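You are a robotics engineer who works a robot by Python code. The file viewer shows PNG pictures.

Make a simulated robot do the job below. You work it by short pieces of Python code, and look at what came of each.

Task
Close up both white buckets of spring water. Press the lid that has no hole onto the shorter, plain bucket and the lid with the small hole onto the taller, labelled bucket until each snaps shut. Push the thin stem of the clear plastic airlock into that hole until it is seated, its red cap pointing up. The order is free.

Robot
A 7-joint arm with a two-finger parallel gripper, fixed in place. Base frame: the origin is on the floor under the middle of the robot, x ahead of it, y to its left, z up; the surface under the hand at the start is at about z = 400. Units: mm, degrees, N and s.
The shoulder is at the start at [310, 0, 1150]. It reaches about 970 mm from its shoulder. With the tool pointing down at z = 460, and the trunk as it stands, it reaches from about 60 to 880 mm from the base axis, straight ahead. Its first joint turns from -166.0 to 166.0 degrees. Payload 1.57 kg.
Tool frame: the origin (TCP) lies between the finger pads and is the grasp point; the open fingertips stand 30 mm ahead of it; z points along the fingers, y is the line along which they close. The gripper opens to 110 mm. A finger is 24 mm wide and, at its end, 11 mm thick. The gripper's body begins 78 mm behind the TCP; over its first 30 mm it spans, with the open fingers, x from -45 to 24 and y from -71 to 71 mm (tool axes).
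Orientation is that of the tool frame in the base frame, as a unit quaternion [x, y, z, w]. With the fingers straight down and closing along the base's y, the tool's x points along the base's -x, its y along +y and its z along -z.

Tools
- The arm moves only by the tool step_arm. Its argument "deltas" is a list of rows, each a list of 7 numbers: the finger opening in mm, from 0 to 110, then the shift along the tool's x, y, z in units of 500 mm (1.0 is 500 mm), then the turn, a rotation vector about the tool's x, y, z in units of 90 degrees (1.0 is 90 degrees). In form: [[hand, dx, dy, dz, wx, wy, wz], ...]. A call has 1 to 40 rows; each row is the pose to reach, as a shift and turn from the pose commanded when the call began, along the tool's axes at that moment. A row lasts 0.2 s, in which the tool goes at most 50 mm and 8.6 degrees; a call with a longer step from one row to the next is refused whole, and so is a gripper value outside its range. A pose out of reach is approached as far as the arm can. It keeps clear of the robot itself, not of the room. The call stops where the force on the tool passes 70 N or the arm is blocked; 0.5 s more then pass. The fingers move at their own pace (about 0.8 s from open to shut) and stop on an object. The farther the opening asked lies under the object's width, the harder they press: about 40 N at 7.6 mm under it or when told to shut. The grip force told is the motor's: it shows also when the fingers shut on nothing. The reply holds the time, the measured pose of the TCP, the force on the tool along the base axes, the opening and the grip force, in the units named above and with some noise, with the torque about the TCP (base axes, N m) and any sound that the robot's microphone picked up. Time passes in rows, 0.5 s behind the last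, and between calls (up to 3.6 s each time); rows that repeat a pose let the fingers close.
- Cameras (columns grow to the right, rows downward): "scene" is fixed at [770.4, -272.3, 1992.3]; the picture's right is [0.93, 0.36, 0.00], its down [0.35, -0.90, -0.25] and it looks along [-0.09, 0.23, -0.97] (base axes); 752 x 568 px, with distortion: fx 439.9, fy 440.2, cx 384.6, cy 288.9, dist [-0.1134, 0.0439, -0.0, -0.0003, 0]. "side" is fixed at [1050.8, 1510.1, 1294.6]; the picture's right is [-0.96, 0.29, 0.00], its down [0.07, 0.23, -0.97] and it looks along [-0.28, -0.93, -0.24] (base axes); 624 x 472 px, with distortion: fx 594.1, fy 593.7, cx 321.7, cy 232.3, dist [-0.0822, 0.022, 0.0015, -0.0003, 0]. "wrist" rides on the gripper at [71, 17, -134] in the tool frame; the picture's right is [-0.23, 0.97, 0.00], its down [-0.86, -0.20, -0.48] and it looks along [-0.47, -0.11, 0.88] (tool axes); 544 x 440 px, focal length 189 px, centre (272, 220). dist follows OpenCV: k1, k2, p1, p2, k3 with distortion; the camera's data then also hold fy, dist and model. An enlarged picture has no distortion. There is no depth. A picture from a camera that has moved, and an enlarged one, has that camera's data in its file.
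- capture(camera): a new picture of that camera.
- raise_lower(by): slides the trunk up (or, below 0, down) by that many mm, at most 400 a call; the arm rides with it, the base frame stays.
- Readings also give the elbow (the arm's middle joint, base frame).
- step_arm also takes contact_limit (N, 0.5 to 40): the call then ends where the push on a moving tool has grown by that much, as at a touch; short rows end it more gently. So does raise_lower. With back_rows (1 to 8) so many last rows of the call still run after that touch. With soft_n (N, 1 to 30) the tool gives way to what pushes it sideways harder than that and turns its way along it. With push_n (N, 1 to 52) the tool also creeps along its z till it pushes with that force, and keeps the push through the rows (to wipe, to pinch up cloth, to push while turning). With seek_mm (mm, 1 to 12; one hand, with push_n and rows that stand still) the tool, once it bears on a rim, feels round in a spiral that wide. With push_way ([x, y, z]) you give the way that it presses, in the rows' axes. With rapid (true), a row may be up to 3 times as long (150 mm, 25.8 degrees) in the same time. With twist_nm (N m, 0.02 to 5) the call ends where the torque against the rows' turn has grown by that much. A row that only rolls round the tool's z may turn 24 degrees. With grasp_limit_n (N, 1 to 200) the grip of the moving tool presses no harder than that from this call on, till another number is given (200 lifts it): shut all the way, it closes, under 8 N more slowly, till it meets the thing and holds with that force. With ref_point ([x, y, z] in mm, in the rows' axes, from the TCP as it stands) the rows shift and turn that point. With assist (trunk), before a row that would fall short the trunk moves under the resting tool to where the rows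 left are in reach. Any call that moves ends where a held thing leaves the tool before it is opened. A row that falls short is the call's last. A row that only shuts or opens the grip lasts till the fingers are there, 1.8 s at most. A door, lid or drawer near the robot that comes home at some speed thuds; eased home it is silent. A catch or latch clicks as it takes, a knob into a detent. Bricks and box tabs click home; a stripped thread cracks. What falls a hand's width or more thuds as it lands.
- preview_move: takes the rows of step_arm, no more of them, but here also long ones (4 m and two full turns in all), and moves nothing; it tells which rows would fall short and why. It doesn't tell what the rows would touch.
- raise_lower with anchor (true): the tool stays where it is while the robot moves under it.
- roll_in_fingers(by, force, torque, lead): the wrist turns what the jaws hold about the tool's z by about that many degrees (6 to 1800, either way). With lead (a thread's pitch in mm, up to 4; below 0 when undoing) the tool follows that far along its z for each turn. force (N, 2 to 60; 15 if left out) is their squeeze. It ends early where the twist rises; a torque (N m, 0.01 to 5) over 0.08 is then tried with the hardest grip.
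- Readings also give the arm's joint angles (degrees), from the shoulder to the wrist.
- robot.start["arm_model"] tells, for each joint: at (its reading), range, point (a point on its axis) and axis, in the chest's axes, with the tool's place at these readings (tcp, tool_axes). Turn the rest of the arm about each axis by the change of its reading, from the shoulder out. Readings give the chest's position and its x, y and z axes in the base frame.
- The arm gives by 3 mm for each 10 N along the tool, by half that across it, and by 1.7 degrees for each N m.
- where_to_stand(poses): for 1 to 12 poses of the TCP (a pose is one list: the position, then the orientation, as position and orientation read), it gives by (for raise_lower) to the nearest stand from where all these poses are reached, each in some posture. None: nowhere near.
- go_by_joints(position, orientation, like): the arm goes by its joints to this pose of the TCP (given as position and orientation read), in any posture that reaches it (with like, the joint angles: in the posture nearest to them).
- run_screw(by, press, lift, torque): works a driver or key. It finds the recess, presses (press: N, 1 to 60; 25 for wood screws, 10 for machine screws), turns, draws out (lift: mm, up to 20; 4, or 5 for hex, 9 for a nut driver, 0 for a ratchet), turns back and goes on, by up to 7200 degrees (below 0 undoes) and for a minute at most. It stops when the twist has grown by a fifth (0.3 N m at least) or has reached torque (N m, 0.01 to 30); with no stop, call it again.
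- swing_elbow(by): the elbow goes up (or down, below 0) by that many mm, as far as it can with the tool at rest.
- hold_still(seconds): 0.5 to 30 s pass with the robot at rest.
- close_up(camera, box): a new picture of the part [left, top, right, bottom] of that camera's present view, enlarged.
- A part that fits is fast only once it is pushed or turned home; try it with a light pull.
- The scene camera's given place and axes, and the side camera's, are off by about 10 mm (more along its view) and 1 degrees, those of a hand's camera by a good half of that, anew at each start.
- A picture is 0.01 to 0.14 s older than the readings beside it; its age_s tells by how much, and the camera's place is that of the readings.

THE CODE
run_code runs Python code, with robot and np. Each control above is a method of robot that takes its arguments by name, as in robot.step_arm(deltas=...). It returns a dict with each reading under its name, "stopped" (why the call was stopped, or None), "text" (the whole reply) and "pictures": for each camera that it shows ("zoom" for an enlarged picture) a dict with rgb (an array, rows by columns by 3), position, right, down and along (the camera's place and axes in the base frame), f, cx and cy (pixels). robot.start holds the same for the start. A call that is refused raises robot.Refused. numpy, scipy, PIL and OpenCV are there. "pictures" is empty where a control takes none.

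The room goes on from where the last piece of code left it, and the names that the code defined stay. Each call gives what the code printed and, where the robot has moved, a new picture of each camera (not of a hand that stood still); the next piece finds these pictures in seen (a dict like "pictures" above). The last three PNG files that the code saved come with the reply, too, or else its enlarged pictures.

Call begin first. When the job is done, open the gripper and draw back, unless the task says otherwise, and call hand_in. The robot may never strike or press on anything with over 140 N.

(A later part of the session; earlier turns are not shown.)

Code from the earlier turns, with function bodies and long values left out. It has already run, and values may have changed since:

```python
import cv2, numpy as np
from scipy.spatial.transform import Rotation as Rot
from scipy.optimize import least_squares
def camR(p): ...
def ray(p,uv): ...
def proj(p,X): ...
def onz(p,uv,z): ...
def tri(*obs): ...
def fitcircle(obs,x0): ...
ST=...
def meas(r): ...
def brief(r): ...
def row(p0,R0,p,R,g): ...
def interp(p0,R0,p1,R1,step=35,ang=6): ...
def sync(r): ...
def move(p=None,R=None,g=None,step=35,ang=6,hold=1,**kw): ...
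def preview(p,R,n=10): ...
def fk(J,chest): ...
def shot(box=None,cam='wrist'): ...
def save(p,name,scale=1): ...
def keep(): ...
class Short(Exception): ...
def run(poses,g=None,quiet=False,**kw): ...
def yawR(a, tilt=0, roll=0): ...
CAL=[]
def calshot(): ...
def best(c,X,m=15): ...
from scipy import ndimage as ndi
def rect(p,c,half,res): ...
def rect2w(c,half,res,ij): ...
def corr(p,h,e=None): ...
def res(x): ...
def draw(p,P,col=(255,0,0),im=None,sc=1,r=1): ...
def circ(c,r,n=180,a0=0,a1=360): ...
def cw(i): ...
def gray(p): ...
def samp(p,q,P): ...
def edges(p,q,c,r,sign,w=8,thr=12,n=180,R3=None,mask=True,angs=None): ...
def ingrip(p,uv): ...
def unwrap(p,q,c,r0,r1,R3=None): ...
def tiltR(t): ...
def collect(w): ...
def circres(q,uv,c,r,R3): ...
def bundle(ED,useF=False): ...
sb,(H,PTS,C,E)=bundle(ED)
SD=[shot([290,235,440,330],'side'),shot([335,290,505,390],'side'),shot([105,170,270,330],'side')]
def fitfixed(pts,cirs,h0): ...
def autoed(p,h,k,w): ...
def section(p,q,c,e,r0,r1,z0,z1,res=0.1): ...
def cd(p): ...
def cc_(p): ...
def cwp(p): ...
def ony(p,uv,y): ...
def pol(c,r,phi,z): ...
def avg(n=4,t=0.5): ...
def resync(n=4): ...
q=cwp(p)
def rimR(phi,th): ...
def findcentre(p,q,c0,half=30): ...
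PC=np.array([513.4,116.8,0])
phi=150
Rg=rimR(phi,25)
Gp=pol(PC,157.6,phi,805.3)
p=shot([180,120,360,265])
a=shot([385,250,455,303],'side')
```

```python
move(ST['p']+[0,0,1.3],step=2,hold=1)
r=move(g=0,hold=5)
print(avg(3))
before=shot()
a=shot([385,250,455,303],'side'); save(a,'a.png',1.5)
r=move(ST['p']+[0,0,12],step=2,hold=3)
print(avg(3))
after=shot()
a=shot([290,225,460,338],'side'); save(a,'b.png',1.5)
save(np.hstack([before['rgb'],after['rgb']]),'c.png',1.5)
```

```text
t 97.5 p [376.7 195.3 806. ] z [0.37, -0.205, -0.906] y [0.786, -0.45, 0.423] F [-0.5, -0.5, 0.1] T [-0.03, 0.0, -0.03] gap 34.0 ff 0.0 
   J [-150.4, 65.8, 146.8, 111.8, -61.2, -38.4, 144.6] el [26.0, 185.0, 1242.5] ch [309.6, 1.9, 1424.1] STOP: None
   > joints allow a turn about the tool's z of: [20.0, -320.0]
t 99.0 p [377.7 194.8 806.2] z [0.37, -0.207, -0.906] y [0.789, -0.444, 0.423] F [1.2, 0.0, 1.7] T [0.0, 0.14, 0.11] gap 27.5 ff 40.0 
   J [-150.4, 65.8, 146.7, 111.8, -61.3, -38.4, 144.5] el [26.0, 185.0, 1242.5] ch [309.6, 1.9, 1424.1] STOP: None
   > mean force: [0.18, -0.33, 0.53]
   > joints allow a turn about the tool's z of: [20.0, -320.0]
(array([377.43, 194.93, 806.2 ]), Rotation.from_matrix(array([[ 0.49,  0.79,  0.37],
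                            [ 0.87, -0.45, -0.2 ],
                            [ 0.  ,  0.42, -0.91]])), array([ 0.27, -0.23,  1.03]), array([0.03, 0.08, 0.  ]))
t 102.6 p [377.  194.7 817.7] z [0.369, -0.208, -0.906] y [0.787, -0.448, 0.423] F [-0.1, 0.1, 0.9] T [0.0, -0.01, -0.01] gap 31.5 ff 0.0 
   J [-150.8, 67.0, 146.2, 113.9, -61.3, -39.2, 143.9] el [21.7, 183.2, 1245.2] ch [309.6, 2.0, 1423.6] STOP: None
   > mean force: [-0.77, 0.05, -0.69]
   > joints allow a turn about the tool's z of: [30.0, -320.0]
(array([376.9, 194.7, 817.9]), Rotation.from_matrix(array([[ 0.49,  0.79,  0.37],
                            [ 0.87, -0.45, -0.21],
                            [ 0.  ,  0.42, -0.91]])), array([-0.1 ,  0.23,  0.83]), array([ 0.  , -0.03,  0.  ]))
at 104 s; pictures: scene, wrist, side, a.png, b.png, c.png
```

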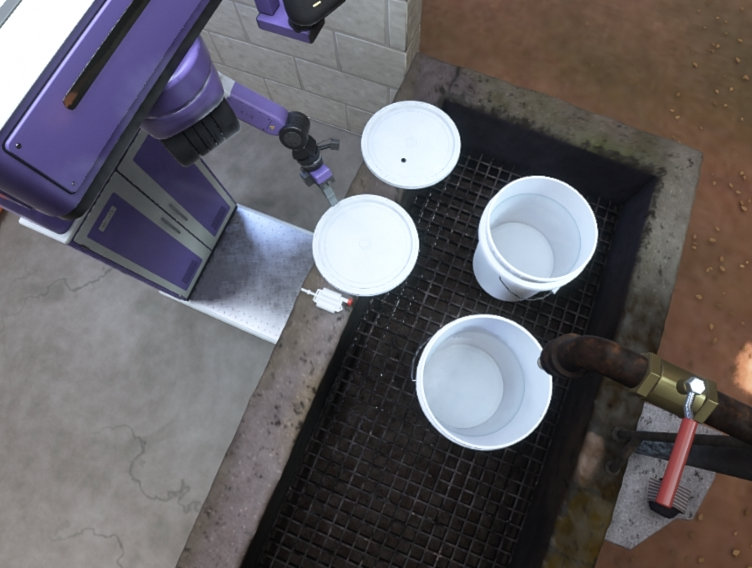

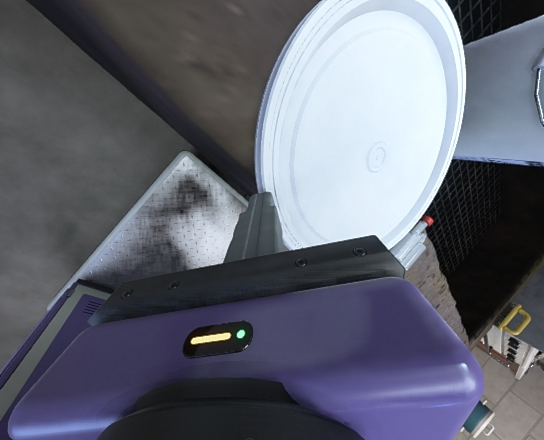

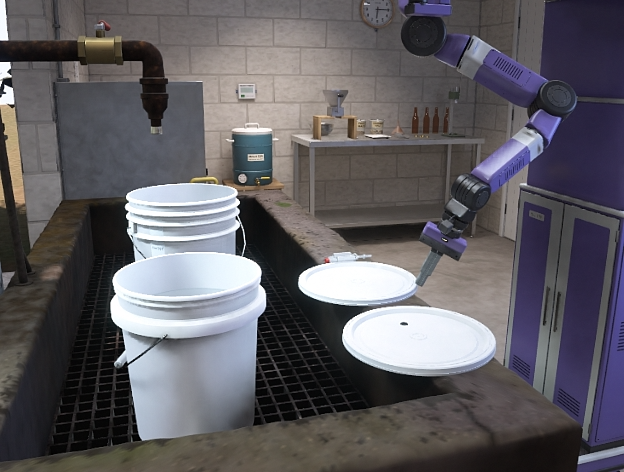

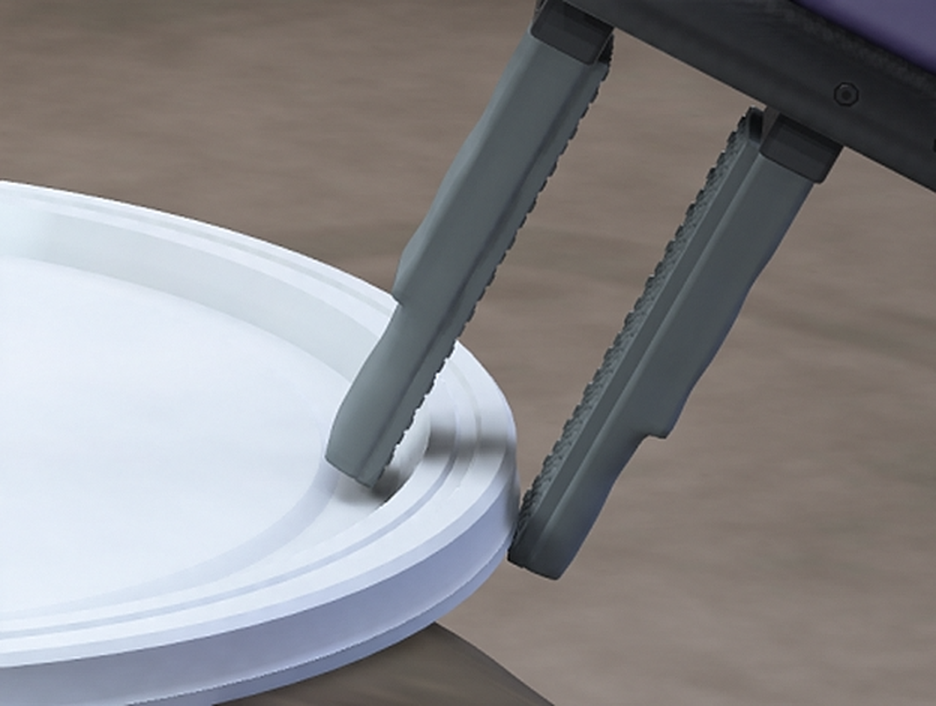

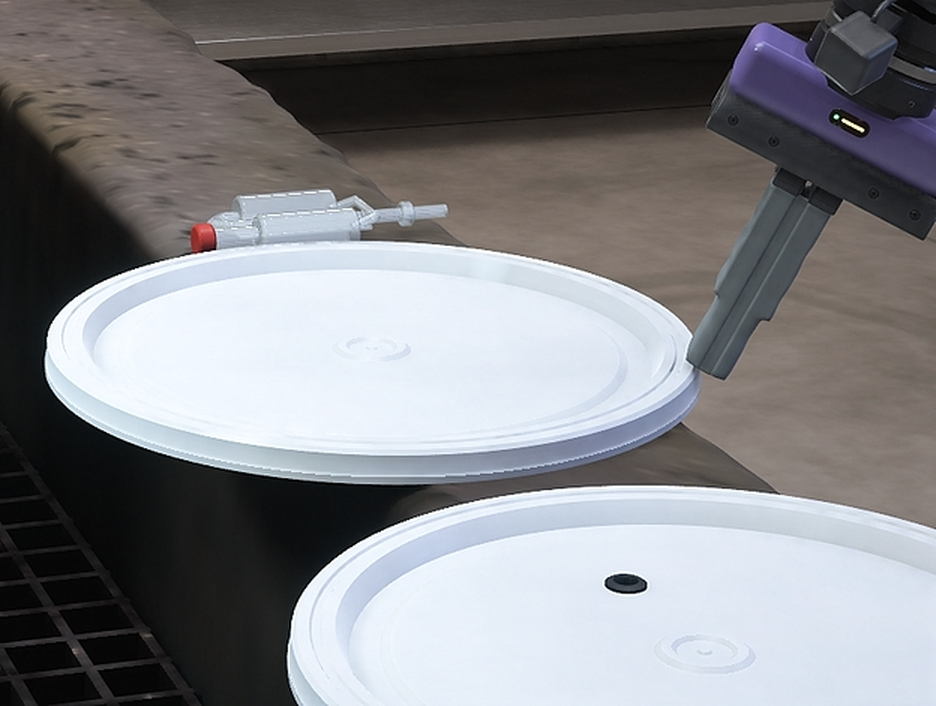

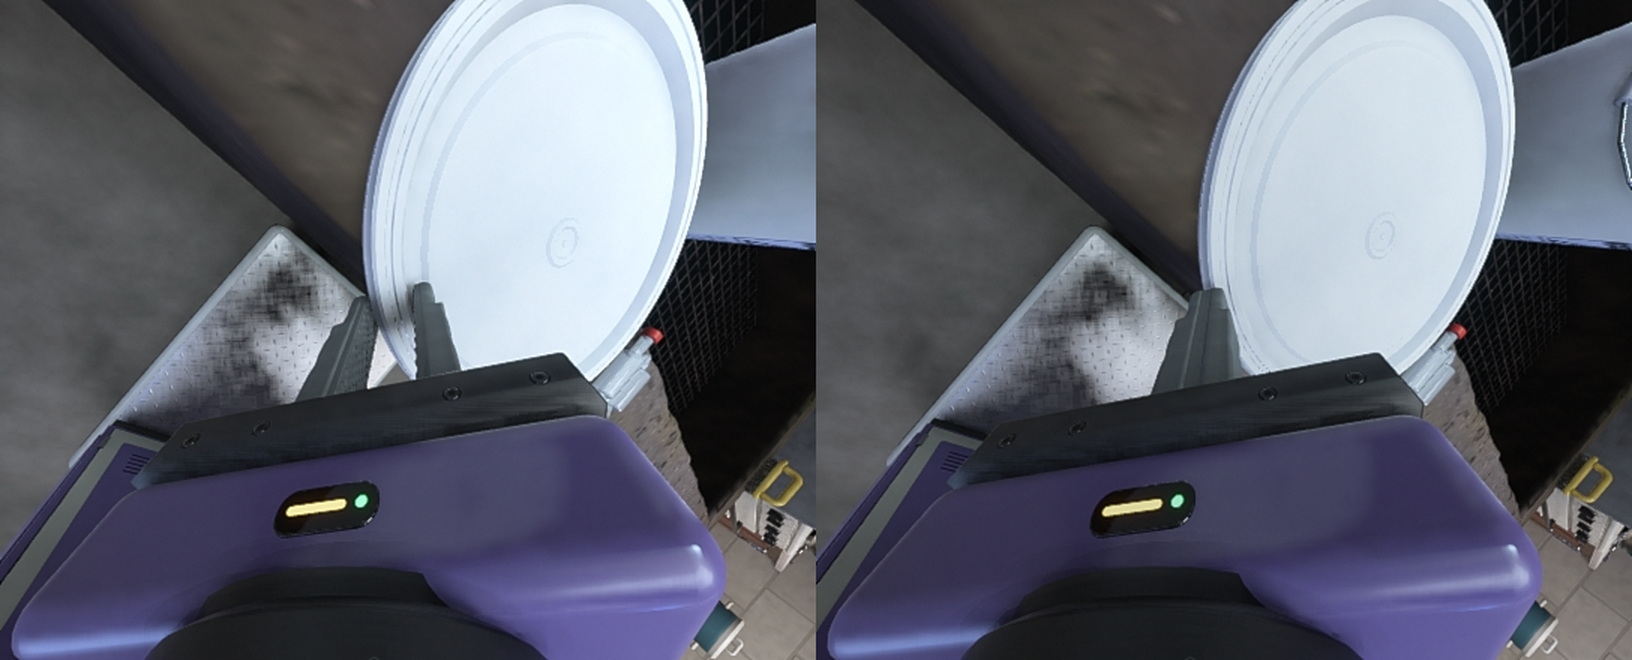

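```python
print(ST['last']['text'])
move(ST['p']+[-10,6,50],step=12)
move([470,250,900],yawR(-150),g=60,step=25,ang=5)
resync(2)
p=shot([200,20,472,240]); q=cwp(p)
def fitlid(ps,c0,z=786.4,r=157.0):
    c=np.array([c0[0],c0[1],z],float)
    for w in (15,5,3):
        ED=[]
        for p,q in ps:
            d=q['position']-c; a0=np.degrees(np.arctan2(d[1],d[0])); angs=np.arange(0,360,3.)
            ok=np.hypot(*d[:2])*np.cos(np.radians(angs-a0))<r-40
            e=edges(p,q,c,r,-1,w=w,thr=20,angs=angs[ok])
            if len(e)>2: ED.append((q,np.array([x[0] for x in e])))
        s=least_squares(lambda x:np.concatenate([circres(q,uv,np.r_[x[:2],z],x[2],tiltR([0,0])) for q,uv in ED]),[c[0],c[1],r],loss='soft_l1',f_scale=0.5)
        c[:2]=s.x[:2]
    return s.x,np.median(abs(s.fun)),len(s.fun)
print(findcentre(p,q,[527,108,782]),fitlid([(p,q)],[527,108]))
save(p,'a.png',1.5)
```

```text
time_s: 104.2
position: [376.9, 194.7, 817.9]
orientation: [0.844, 0.491, 0.11, 0.187]
wrist_force: [-0.2, 0.6, 0.6]
mean force: [0.07, -0.01, 0.41]
wrist_torque: [0.0, -0.04, 0.0]
finger_gap: 0.1
finger_force: 30.3
joint angles: [-150.8, 67.0, 146.2, 113.9, -61.3, -39.2, 143.8]
elbow: [21.7, 183.2, 1245.2]
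trunk travel left (down, up): [-601.0, 9.0]
chest position: [309.6, 1.9, 1423.6]
chest axes: [[1.0, 0.0, 0.0], [0.0, 1.0, -0.0007], [0.0, 0.0007, 1.0]]
t 104.8 p [376.8 194.9 818.2] z [0.37, -0.207, -0.906] y [0.789, -0.446, 0.424] F [-0.5, 0.6, 0.2] T [-0.03, -0.02, -0.04] gap 0.1 ff 30.6 
   J [-150.5, 67.3, 146.3, 113.9, -61.4, -38.9, 143.6] el [24.3, 185.5, 1251.2] ch [309.6, 2.0, 1423.6] STOP: stopped in row 2: the held thing left the tool; the commanded pose is now the measured one
   > joints allow a turn about the tool's z of: [30.0, -320.0]
   > stopped in row 2: the held thing left the tool; the commanded pose is now the measured one
Traceback (most recent call last):
  File "code32", line 3, in <module>
    move(ST['p']+[-10,6,50],step=12)
    ~~~~^^^^^^^^^^^^^^^^^^^^^^^^^^^^
  File "code4", line 38, in move
    return run(ps+[ps[-1]]*hold,g,**kw)
  File "code7", line 16, in run
    brief(r); raise Short('stopped')
              ^^^^^^^^^^^^^^^^^^^^^^
Short: stopped
at 105 s; pictures: scene, wrist, side
```

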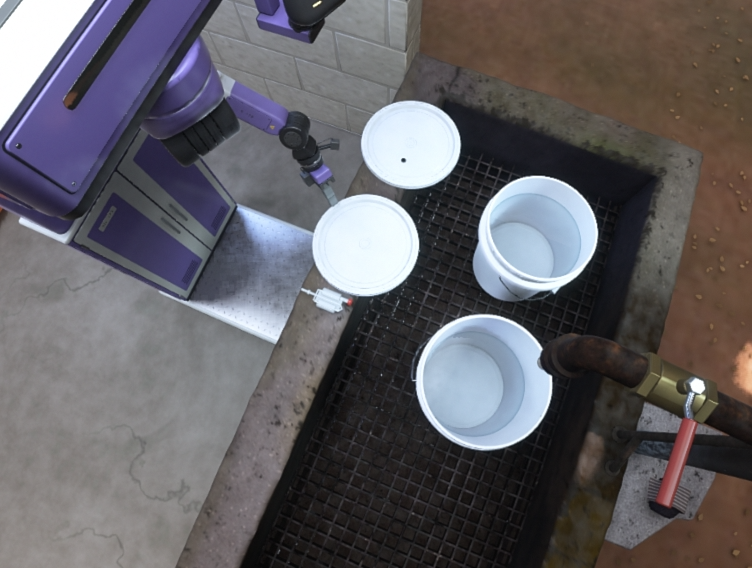

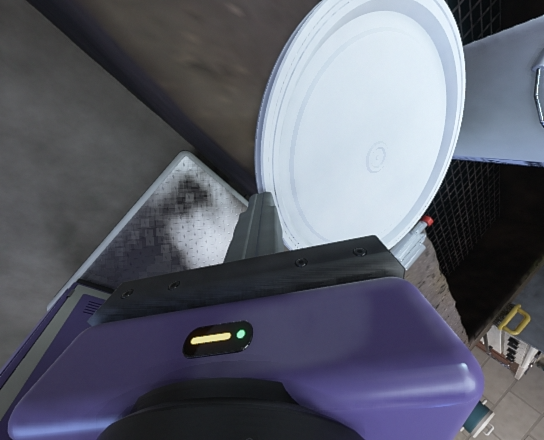

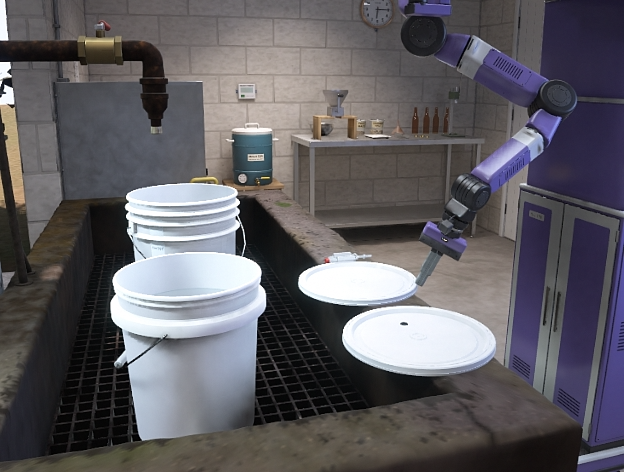

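```python
move(ST['p']+[-10,6,50],step=12)
move([470,250,900],yawR(-150),g=60,step=25,ang=5)
resync(2)
p=shot([200,20,472,240]); q=cwp(p)
def fitlid(ps,c0,z=786.4,r=157.0):
    c=np.array([c0[0],c0[1],z],float)
    for w in (15,5,3):
        ED=[]
        for p,q in ps:
            d=q['position']-c; a0=np.degrees(np.arctan2(d[1],d[0])); angs=np.arange(0,360,3.)
            ok=np.hypot(*d[:2])*np.cos(np.radians(angs-a0))<r-40
            e=edges(p,q,c,r,-1,w=w,thr=20,angs=angs[ok])
            if len(e)>2: ED.append((q,np.array([x[0] for x in e])))
        s=least_squares(lambda x:np.concatenate([circres(q,uv,np.r_[x[:2],z],x[2],tiltR([0,0])) for q,uv in ED]),[c[0],c[1],r],loss='soft_l1',f_scale=0.5)
        c[:2]=s.x[:2]
    return s.x,np.median(abs(s.fun)),len(s.fun)
print(findcentre(p,q,[527,108,782]),fitlid([(p,q)],[527,108]))
save(p,'a.png',1.5)
```

```text
t 106.8 p [366.3 202.9 868.9] z [0.371, -0.207, -0.905] y [0.787, -0.448, 0.424] F [-0.6, -1.6, 0.6] T [-0.01, 0.01, 0.0] gap 0.1 ff 31.1 
   J [-151.6, 73.5, 143.7, 121.4, -64.0, -40.9, 142.0] el [8.1, 189.0, 1287.5] ch [310.4, 1.1, 1424.9] STOP: None
   > joints allow a turn about the tool's z of: [30.0, -320.0]
t 109.1 p [471.  249.5 900. ] z [0.003, 0.003, -1.0] y [0.5, -0.866, -0.001] F [-0.1, -0.6, -0.5] T [0.01, 0.0, -0.02] gap 59.9 ff 0.0 
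   J [-119.2, 70.6, 130.0, 124.0, -49.4, -71.3, 131.1] el [163.6, 320.9, 1274.8] ch [310.7, 1.3, 1424.8] STOP: None
   > joints allow a turn about the tool's z of: [60.0, -350.0]
resync dp [ 0.8 -0.6 -0.1] dR [ 0.09 -0.33  0.02] F [0.25 0.55 0.05] T [0.005, 0.03, 0.015]
[525.68 107.07 782.  ] (array([525.64, 106.74, 157.3 ]), np.float64(0.11892772127510641), 16)
at 110 s; pictures: scene, wrist, side, a.png
```

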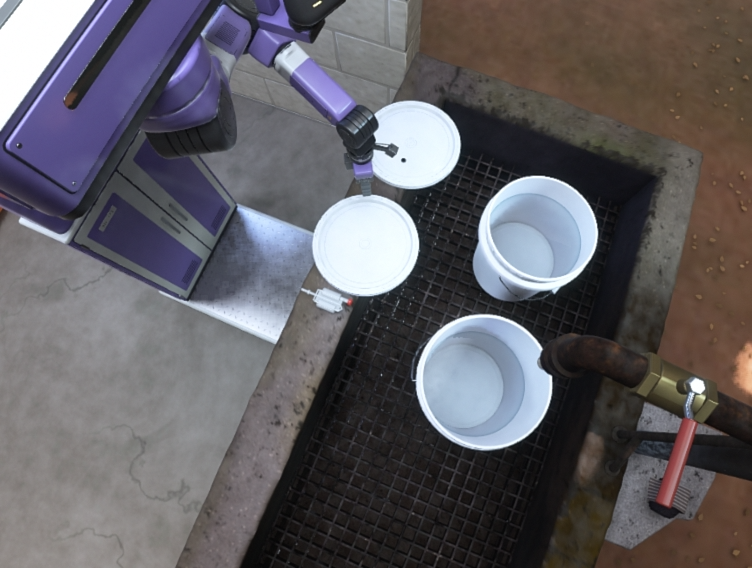

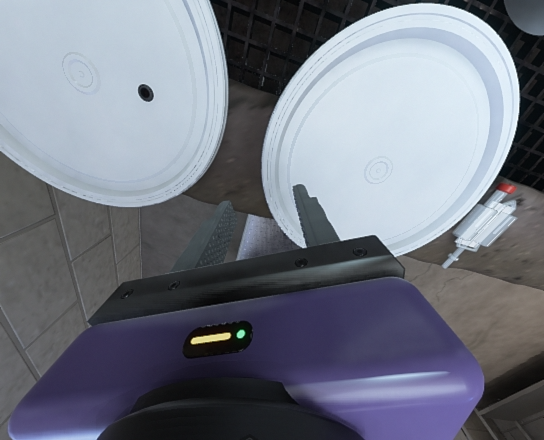

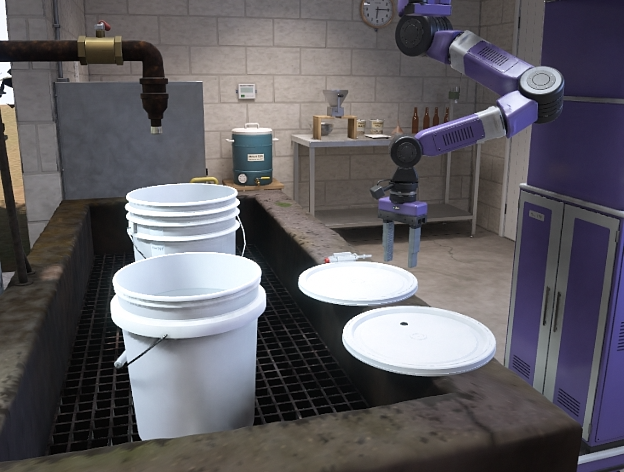

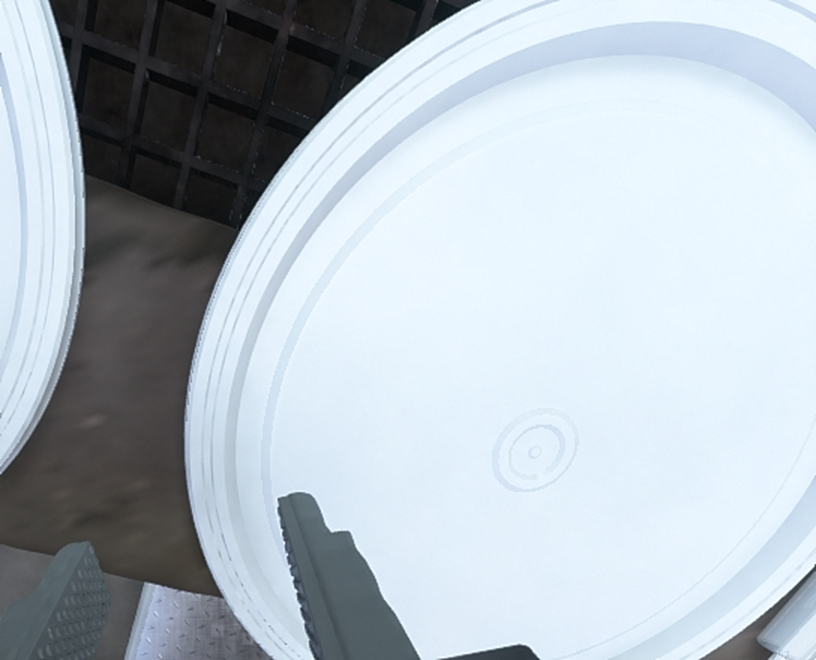

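```python
PC=np.array([525.7,107.0,0]); phi=110; Rv=rimR(phi,0)
def touch(target,R=None,lim=2.5,step=1.0):
    r=move(target,R,step=step,hold=0,contact_limit=lim,quiet=True)
    p,Rm,F,T=avg(2)
    if r['stopped']: ST['p']=p.copy(); ST['R']=Rm
    return r['stopped'] is not None,p,F
move(pol(PC,140,phi,835),Rv,g=60,quiet=True); resync(2)
for ri in (110,124,128,131,134,137,141,150):
    move(pol(PC,ri+30,phi,828),Rv,step=10,quiet=True)
    st,p,F=touch(pol(PC,ri+30,phi,808),Rv)
    print(ri,st,'r',np.hypot(*(p-PC)[:2])-30,'tip z',p[2]-30,F)
    move([p[0],p[1],828],Rv,step=10,quiet=True,hold=0)
p=shot([272,40,544,260]); print(findcentre(p,cwp(p),[527,108,782]))
```

```text
resync dp [ 1.28  0.34 -0.55] dR [ 0.05  0.36 -0.19] F [ 0.55 -0.1   0.55] T [-0.015, -0.005, -0.005]
110 True r 111.39547376065477 tip z 785.1 [ 0.3  -0.05  0.1 ]
124 True r 123.08916519466686 tip z 783.7 [-0.3  -0.55  1.6 ]
128 True r 129.597775673723 tip z 784.8 [ 0.85 -1.   -0.1 ]
131 True r 130.2751150366145 tip z 783.7 [-0.8  -0.85  1.45]
134 True r 134.61786051337202 tip z 793.1 [-0.15 -0.5   0.35]
137 True r 137.27959379434182 tip z 791.8 [-0.05 -0.35  0.4 ]
141 True r 139.65264513116207 tip z 790.8499999999999 [-0.6   0.3   1.05]
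150 True r 151.31268571172842 tip z 790.0 [ 0.05 -0.4   0.75]
[525.85 106.52 782.  ]
at 155 s; pictures: scene, wrist, side, 268_zoom.png
```

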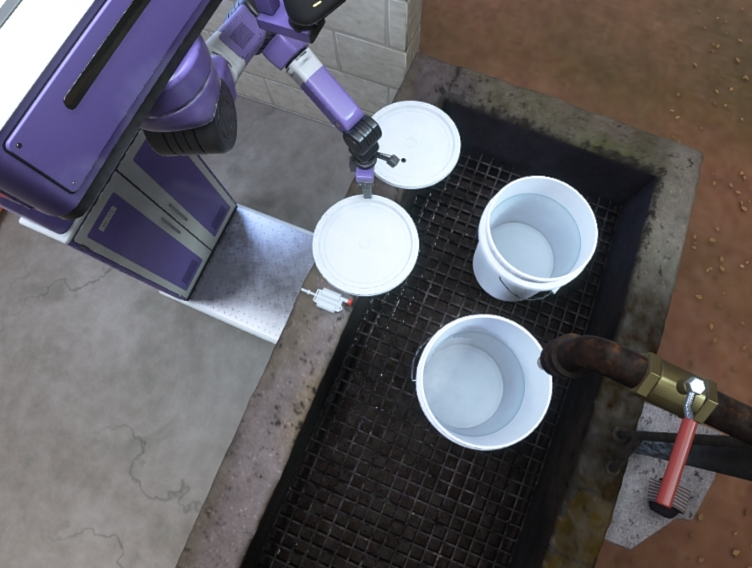

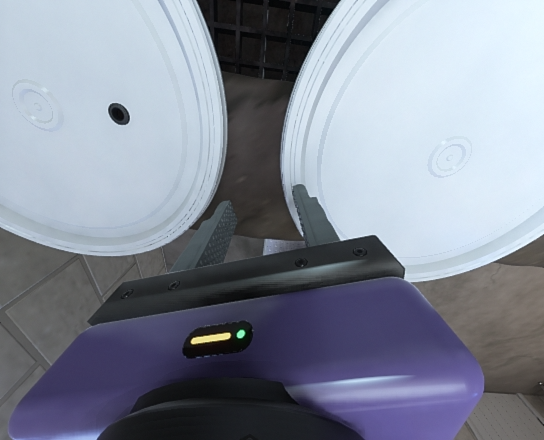

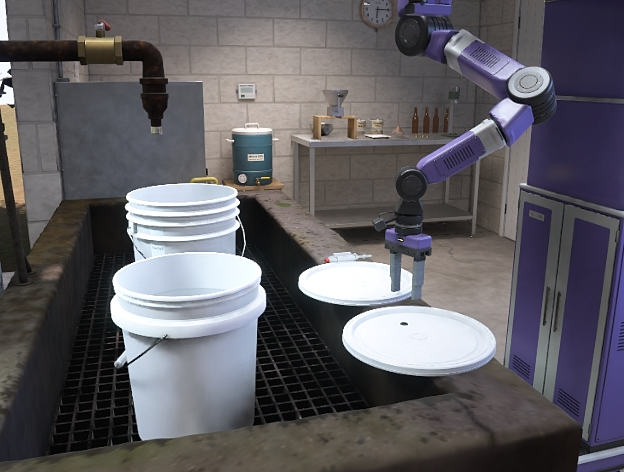

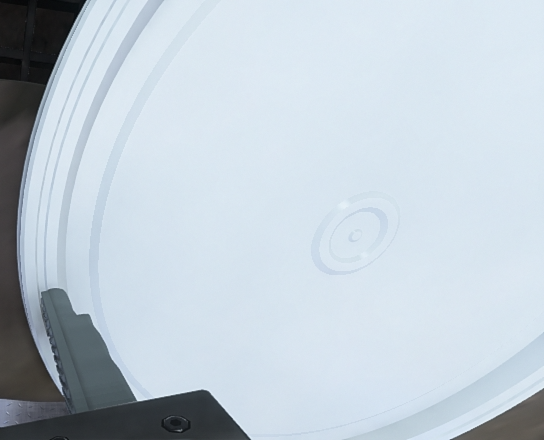

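```python
PC=np.array([525.8,106.7,0]); phi=152; TH=24
def grasp_pose(PC,phi,th,gap=27.5,ri=131.8,zi=784.5):
    s,c=np.sin(np.radians(th)),np.cos(np.radians(th))
    return pol(PC,ri+gap/2*c+30*s,phi,zi-gap/2*s+30*c),rimR(phi,th)
Gp,Rg=grasp_pose(PC,phi,TH)
move(ST['p']+[0,0,40],step=15,quiet=True)
ps=interp(ST['p'],ST['R'],Gp-Rg.apply([0,0,60]),Rg,40,8); ps+=interp(ps[-1][0],Rg,Gp,Rg,20,8)
t=robot.preview_move(deltas=[row(ST['p'],ST['R'],a,b,44) for a,b in ps])['text']; print(t)
if 'every row' in t:
    move(Gp-Rg.apply([0,0,60]),Rg,g=46,step=25,ang=5)
    move(Gp-Rg.apply([0,0,22]),Rg,step=12,quiet=True); resync(3)
    r=move(Gp+[0,0,3],Rg,step=3,hold=0,contact_limit=3); resync(3)
    move(Gp+[0,0,2],Rg,g=33,step=3,hold=3)
    print(touch(Gp+[0,0,-6],Rg,step=0.6),Gp)
    a=shot([380,250,450,303],'side'); save(a,'a.png',1.5)
```

```text
every row is in reach
t 158.2 p [367.  189.7 863.3] z [0.363, -0.176, -0.915] y [0.81, -0.426, 0.403] F [0.0, -0.7, -0.1] T [0.0, 0.0, -0.01] gap 46.2 ff 0.0 
   J [-150.5, 73.9, 146.8, 122.9, -56.5, -38.8, 133.2] el [12.7, 194.9, 1288.2] ch [310.5, 1.1, 1425.2] STOP: None
   > joints allow a turn about the tool's z of: [40.0, -320.0]
resync dp [ 0.74 -1.54  1.99] dR [ 0.45 -0.08  0.24] F [0.07 0.2  0.1 ] T [0.017, -0.02, -0.003]
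t 162.8 p [387.  181.6 808.1] z [0.355, -0.194, -0.915] y [0.806, -0.433, 0.404] F [-0.6, 0.2, 0.5] T [0.02, -0.02, -0.03] gap 46.2 ff 0.0 
   J [-152.7, 63.4, 146.9, 114.3, -54.9, -42.4, 139.0] el [29.2, 167.8, 1228.4] ch [309.7, 0.5, 1425.3] STOP: None
   > joints allow a turn about the tool's z of: [30.0, -320.0]
resync dp [-0.56  1.4  -1.05] dR [-0.05  0.2  -0.3 ] F [ 0.1  -0.2  -0.37] T [0.003, -0.007, 0.003]
t 165.2 p [388.  179.4 807.9] z [0.357, -0.189, -0.915] y [0.811, -0.423, 0.404] F [0.2, 0.1, 0.1] T [-0.01, 0.01, -0.01] gap 33.2 ff 0.1 
   J [-153.6, 62.9, 146.8, 114.7, -54.3, -43.2, 138.7] el [25.5, 162.8, 1224.0] ch [310.0, 0.8, 1425.4] STOP: None
   > mean force: [0.01, -0.12, -0.02]
   > joints allow a turn about the tool's z of: [30.0, -320.0]
(True, array([390.3, 180.1, 805.8]), array([ 0.05, -0.15, -0.3 ])) [387.56 180.2  806.31]
at 169 s; pictures: scene, wrist, side, a.png
```

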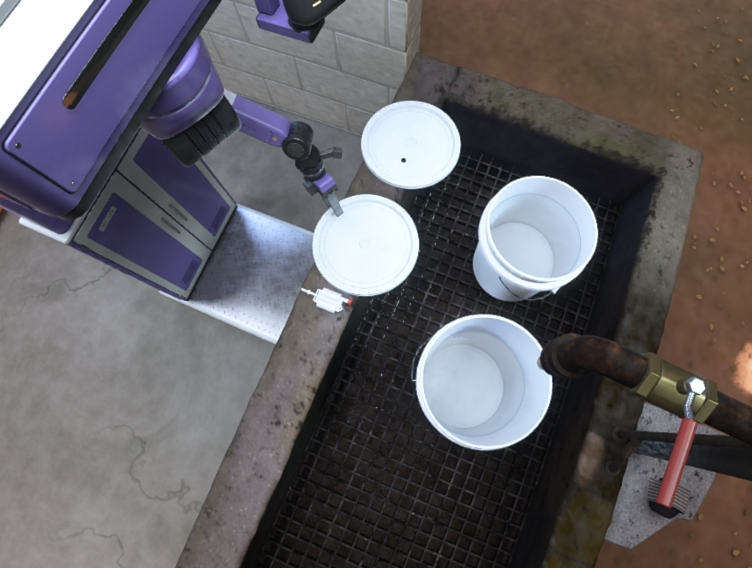

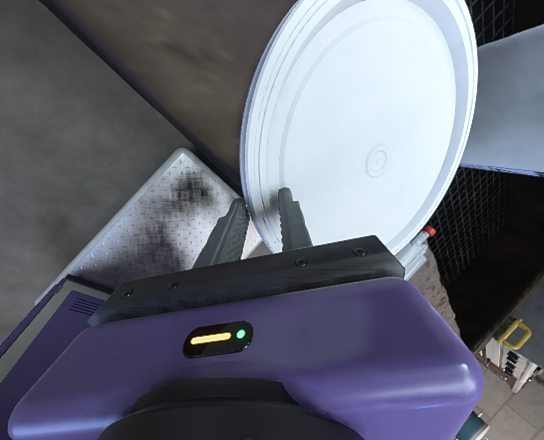

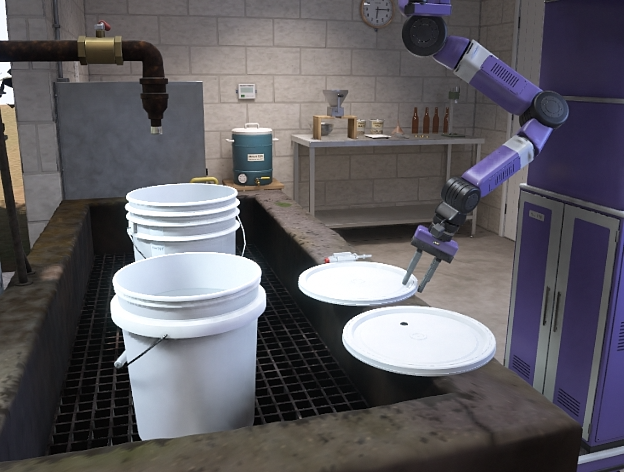

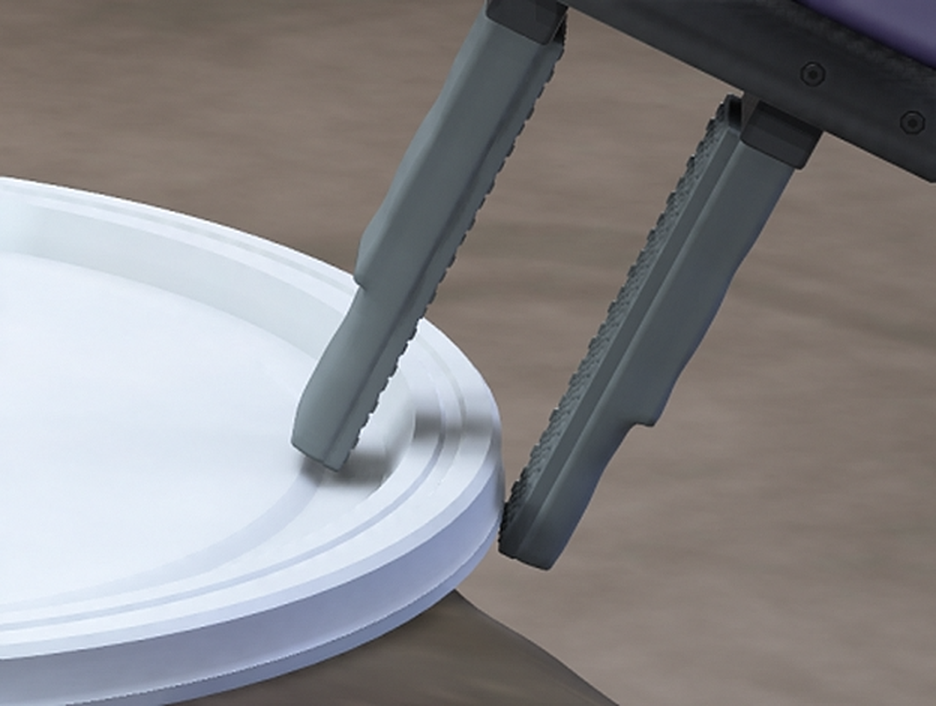

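```python
move([388.0,180.4,806.0],Rg,step=2,hold=1)
r=move(g=18,hold=5)
def st(tag=''):
    p,R,F,T=avg(2); r=ST['last']; print(tag,p,'F',F,'T',T.round(3).tolist(),'gap',r['finger_gap'],r['finger_force'],'th',np.degrees(np.arccos(-R.as_matrix()[2,2])).round(2)); return p,R,F,T
st('gripped')
a=shot([380,250,450,303],'side'); save(a,'a.png',1.5)
move(ST['p']+[-18,8,0.5],step=4,hold=1); st('slid')
for i in range(3):
    r=move(ST['p']+[0,0,3],step=1.5,hold=1,quiet=True); print(r['finger_gap'],r['finger_force']); st('lift')
    if ST['last']['finger_gap']<22: break
a=shot([290,225,460,338],'side'); save(a,'b.png',1.5)
```

```text
t 169.3 p [386.6 180.6 804.3] z [0.364, -0.187, -0.912] y [0.807, -0.426, 0.409] F [0.5, -0.6, 0.6] T [0.02, 0.0, 0.02] gap 33.2 ff 0.1 
   J [-154.8, 62.4, 146.9, 114.0, -54.9, -42.9, 140.8] el [25.8, 157.0, 1220.3] ch [310.0, 0.8, 1425.7] STOP: None
   > joints allow a turn about the tool's z of: [30.0, -320.0]
t 171.1 p [387.  179.6 806.9] z [0.364, -0.193, -0.911] y [0.807, -0.422, 0.412] F [-0.3, 0.3, 2.4] T [-0.35, -0.14, 0.14] gap 27.1 ff 36.8 
   J [-154.4, 62.6, 146.7, 113.9, -55.7, -42.9, 141.0] el [27.5, 158.0, 1223.9] ch [309.9, 0.8, 1425.7] STOP: None
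   > mean force: [0.34, 0.24, 1.26]
   > joints allow a turn about the tool's z of: [30.0, -320.0]
gripped [387.  179.5 806.9] F [0.05 0.85 1.95] T [-0.135, 0.125, 0.15] gap 27.0 36.7 th 24.24
t 173.5 p [369.2 187.8 805.5] z [0.364, -0.192, -0.911] y [0.804, -0.429, 0.412] F [1.9, -0.9, 2.8] T [0.0, 0.04, 0.02] gap 26.8 ff 35.6 
   J [-155.7, 64.3, 146.6, 113.3, -58.6, -42.0, 144.9] el [18.4, 155.6, 1230.1] ch [311.1, 0.3, 1423.7] STOP: None
   > joints allow a turn about the tool's z of: [20.0, -320.0]
slid [369.1 187.9 805.5] F [ 2.15 -1.3   2.95] T [-0.085, 0.025, 0.005] gap 26.8 35.5 th 24.3
26.8 35.4
lift [369.05 187.15 807.1 ] F [-0.1 -0.5 -1.5] T [0.115, 0.2, 0.0] gap 26.9 35.5 th 23.88
26.9 35.3
lift [368.8  187.9  811.35] F [-0.9  -0.25 -1.95] T [0.16, 0.27, -0.01] gap 26.9 35.7 th 23.73
26.9 35.7
lift [368.55 187.4  812.4 ] F [ 0.1 -0.3 -1.9] T [0.135, 0.255, 0.05] gap 26.9 35.5 th 24.16
at 180 s; pictures: scene, wrist, side, a.png, b.png
```

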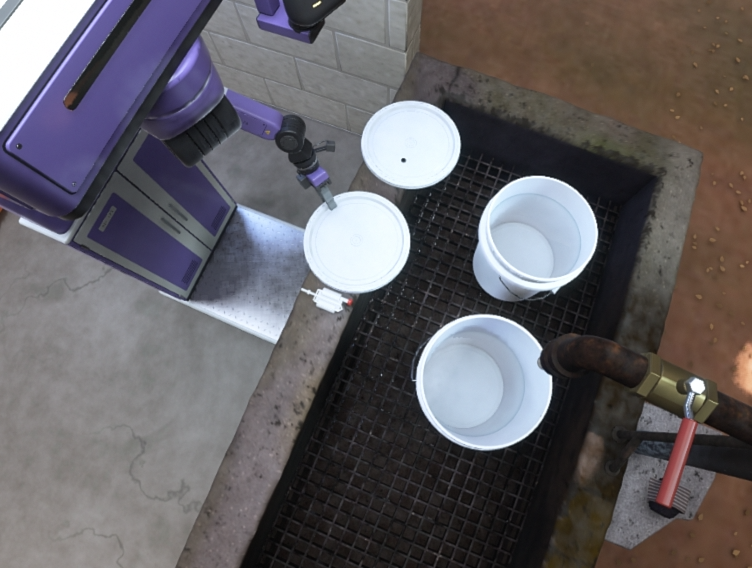

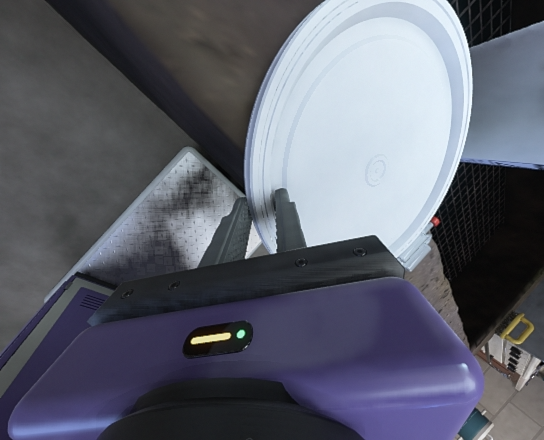

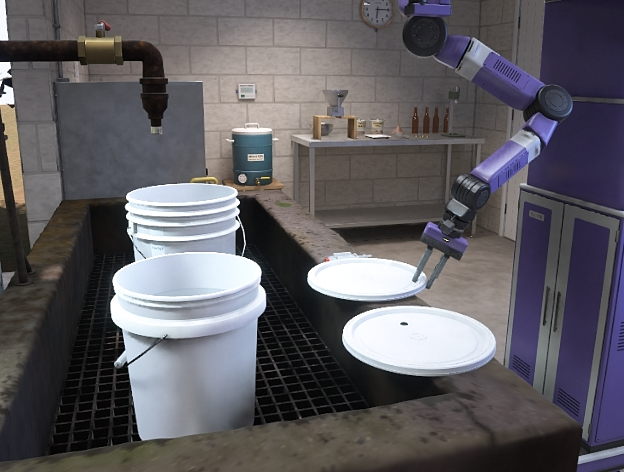

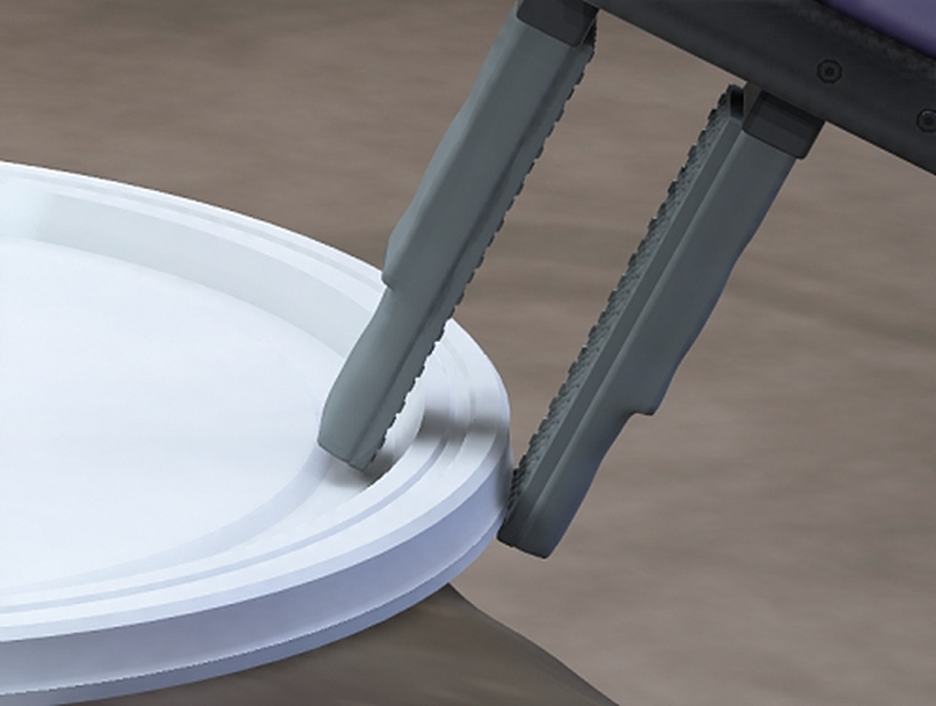

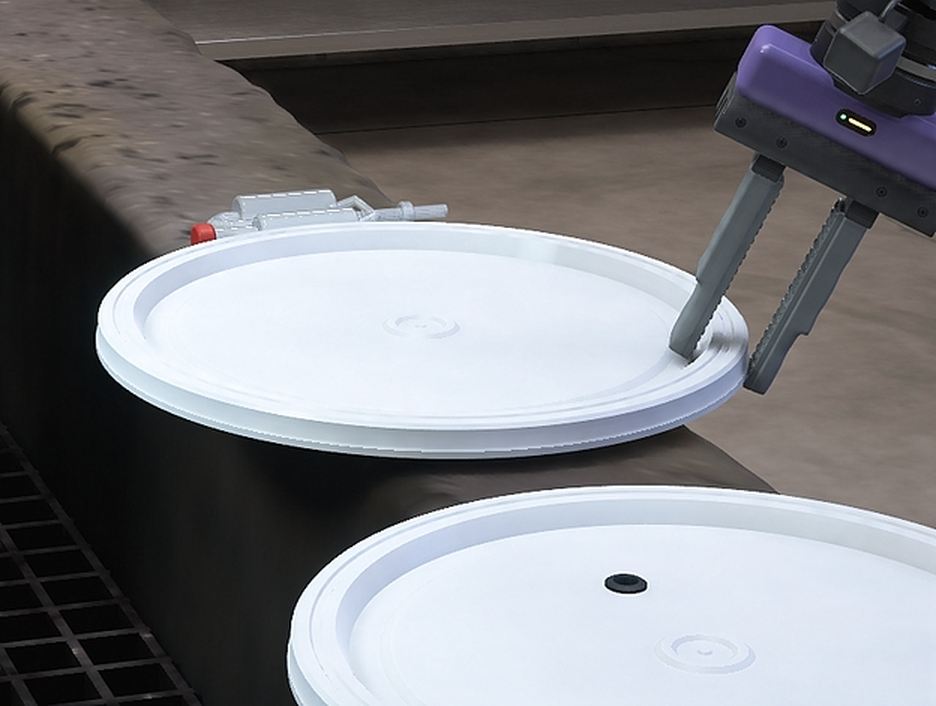

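```python
def lid_in_tool(box=[272,0,544,260]):
    p=shot([230,0,500,218]); return p
w0=lid_in_tool()
for i in range(2):
    r=move(ST['p']+[0,0,10],step=2,hold=1,quiet=True); print(r['finger_gap'],r['finger_force']); st('lift')
    if ST['last']['finger_gap']<22: break
w1=lid_in_tool()
robot.hold_still(seconds=10); st('after 10 s')
w2=lid_in_tool()
save(np.dstack([gray(w0),gray(w1),gray(w2)]),'a.png',2)
a=shot([290,215,460,338],'side'); save(a,'b.png',1.5)
```

```text
26.9 35.9
lift [369.35 188.05 824.  ] F [ 0.3 -0.3 -2.3] T [0.135, 0.27, 0.015] gap 26.9 35.2 th 24.16
26.9 35.9
lift [368.1 187.  832.8] F [-0.3   0.65 -2.5 ] T [0.17, 0.26, 0.01] gap 26.9 35.8 th 24.16
after 10 s [368.1 187.  832.8] F [ 0.15  0.05 -2.1 ] T [0.125, 0.28, 0.01] gap 26.9 35.4 th 24.16
at 196 s; pictures: scene, wrist, side, a.png, b.png
```

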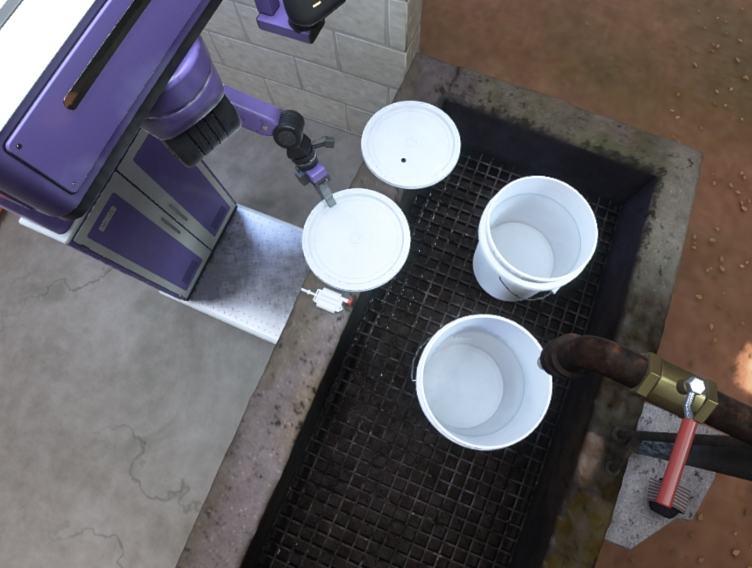

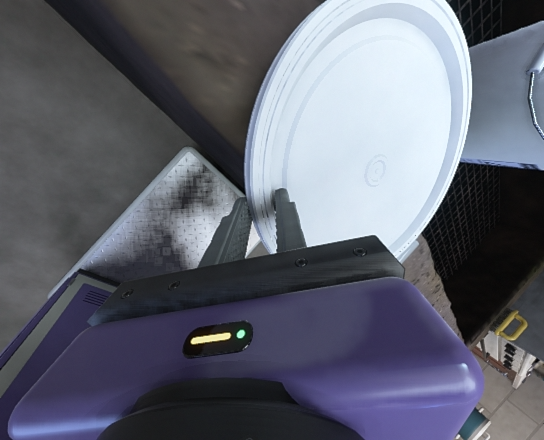

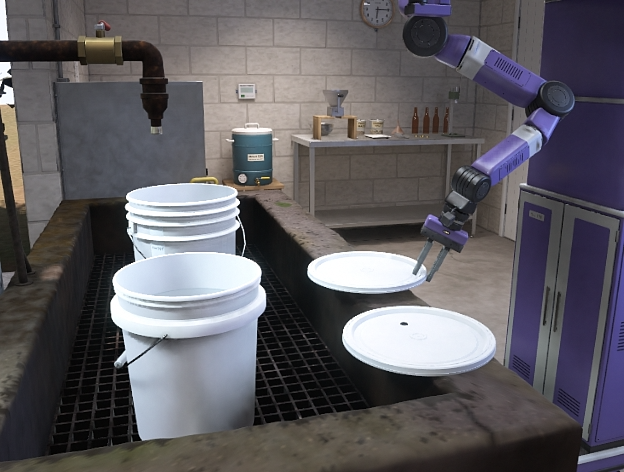

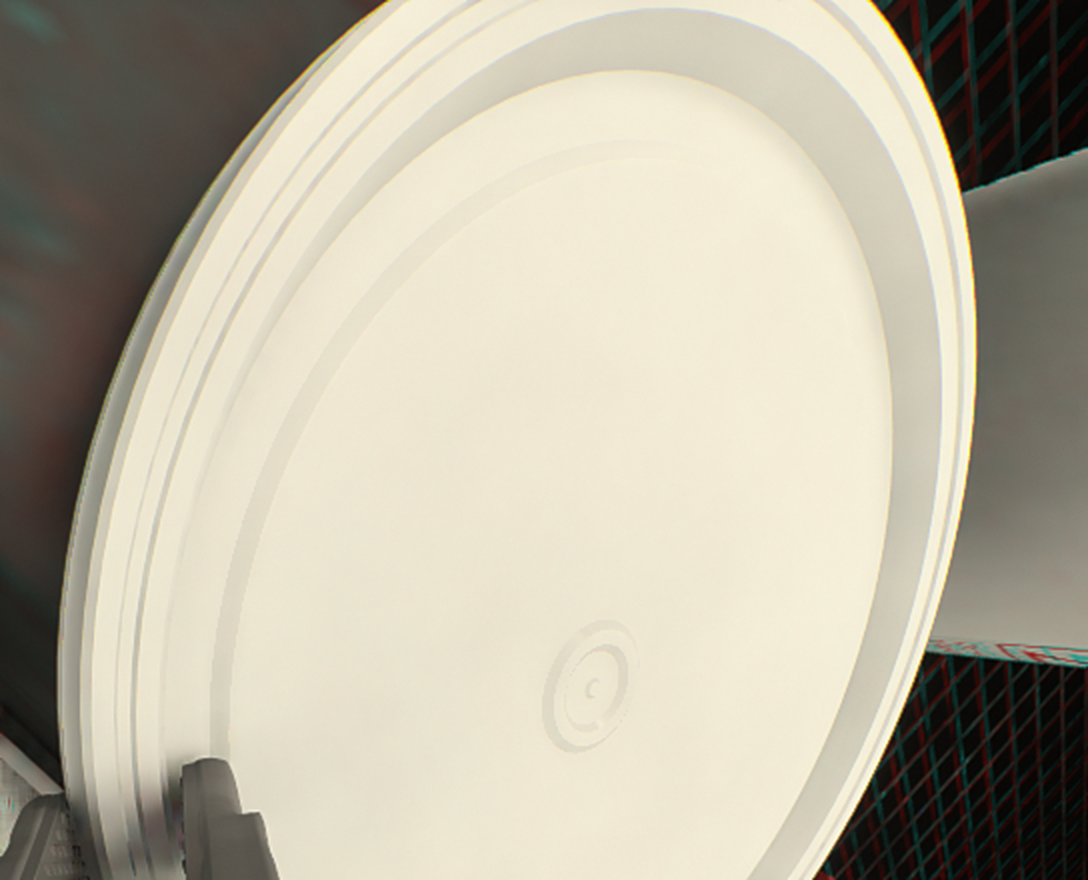

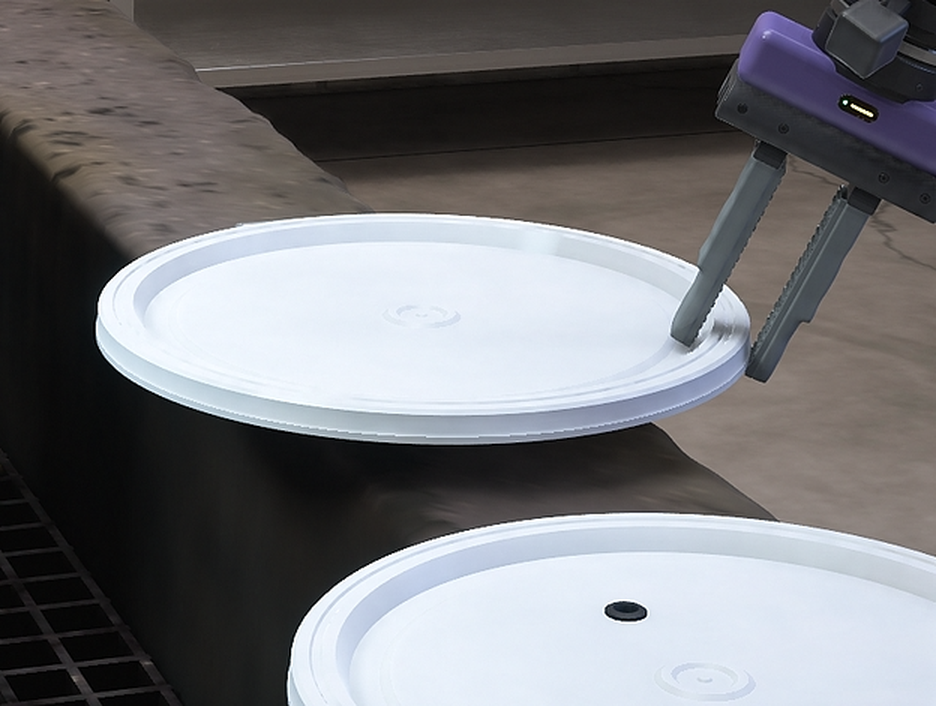

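```python
r=move(g=12,hold=3); st('tight')
# lid edge model from the views of the lids at rest
def lid_edges(p,q,c,R3,model,w):
    n=R3.apply([0,0,1]); d=R3.inv().apply(q['position']-c); a0=np.degrees(np.arctan2(d[1],d[0])); angs=np.arange(0,360,3.)
    dd=np.hypot(*d[:2])*np.cos(np.radians(angs-a0)); out=[]
    for name,(r,dz) in model.items():
        el=(r-dd)/abs(d[2])   # how much we look at the inner side
        if name=='foot': ok=el>0.15; sign=-1; thr=2.5
        elif name=='topin': ok=el>0.15; sign=1; thr=2.5
        elif name=='sil': ok=el>0.3; sign=-1; thr=20
        elif name=='bot': ok=el<-0.3; sign=-1; thr=15
        e=edges(p,q,c+n*dz,r,sign,w=w,thr=thr,angs=angs[ok],R3=R3)
        if len(e)>3: out.append((name,q,np.array([x[0] for x in e])))
    return out
LM={'foot':[134.,-2.],'topin':[138.5,7.5],'sil':[156.5,5.],'bot':[158,-9.]}
cP=np.array([514.9,116.0,782.0]); cL=np.array([525.1,474.8,782.7]); I3=tiltR([0,0])
for w in (4,2.5):
    ED=[]
    for i,c in enumerate(CAL[:12]):
        for p in c[:3]:
            for c0 in (cP,cL): ED+=[(c0,)+e for e in lid_edges(p,corr(p,H,E[i]),c0,I3,LM,w)]
    for p in SD[:2]:
        for c0 in (cP,cL): ED+=[(c0,)+e for e in lid_edges(p,cd(p),c0,I3,LM,w*1.5)]
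    for name in LM:
        s_=least_squares(lambda x:np.concatenate([circres(q,uv,c0+[0,0,x[1]],x[0],I3) for c0,nm,q,uv in ED if nm==name]),LM[name],loss='cauchy',f_scale=0.5)
        LM[name]=list(s_.x); print(name,s_.x,np.median(abs(s_.fun)),len(s_.fun))
```

```text
t 196.8 p [368.1 187.  832.8] z [0.364, -0.187, -0.912] y [0.806, -0.429, 0.409] F [0.0, 0.1, -2.8] T [0.18, 0.24, -0.03] gap 26.9 ff 36.1 
   J [-156.6, 66.9, 145.3, 118.2, -58.1, -44.0, 142.8] el [6.9, 155.8, 1246.4] ch [311.2, 0.5, 1423.8] STOP: None
   > mean force: [0.0, 0.03, -1.66]
   > joints allow a turn about the tool's z of: [30.0, -320.0]
tight [368.1 187.  832.8] F [-0.25  0.1  -2.5 ] T [0.14, 0.28, 0.015] gap 26.9 35.8 th 24.16
foot [134.5   -3.09] 0.21062230765845094 1725
topin [139.93   6.45] 0.25878027598866316 1784
sil [156.63   5.01] 0.21564727052439653 1312
bot [158.1   -8.13] 0.4246208435393607 391
foot [134.51  -3.08] 0.1727210908579785 1746
topin [139.93   6.45] 0.20043883642406704 1783
sil [156.69   4.91] 0.19648769879043126 1305
bot [158.11  -8.14] 0.378449950030589 381
at 198 s; pictures: scene, wrist, side
```

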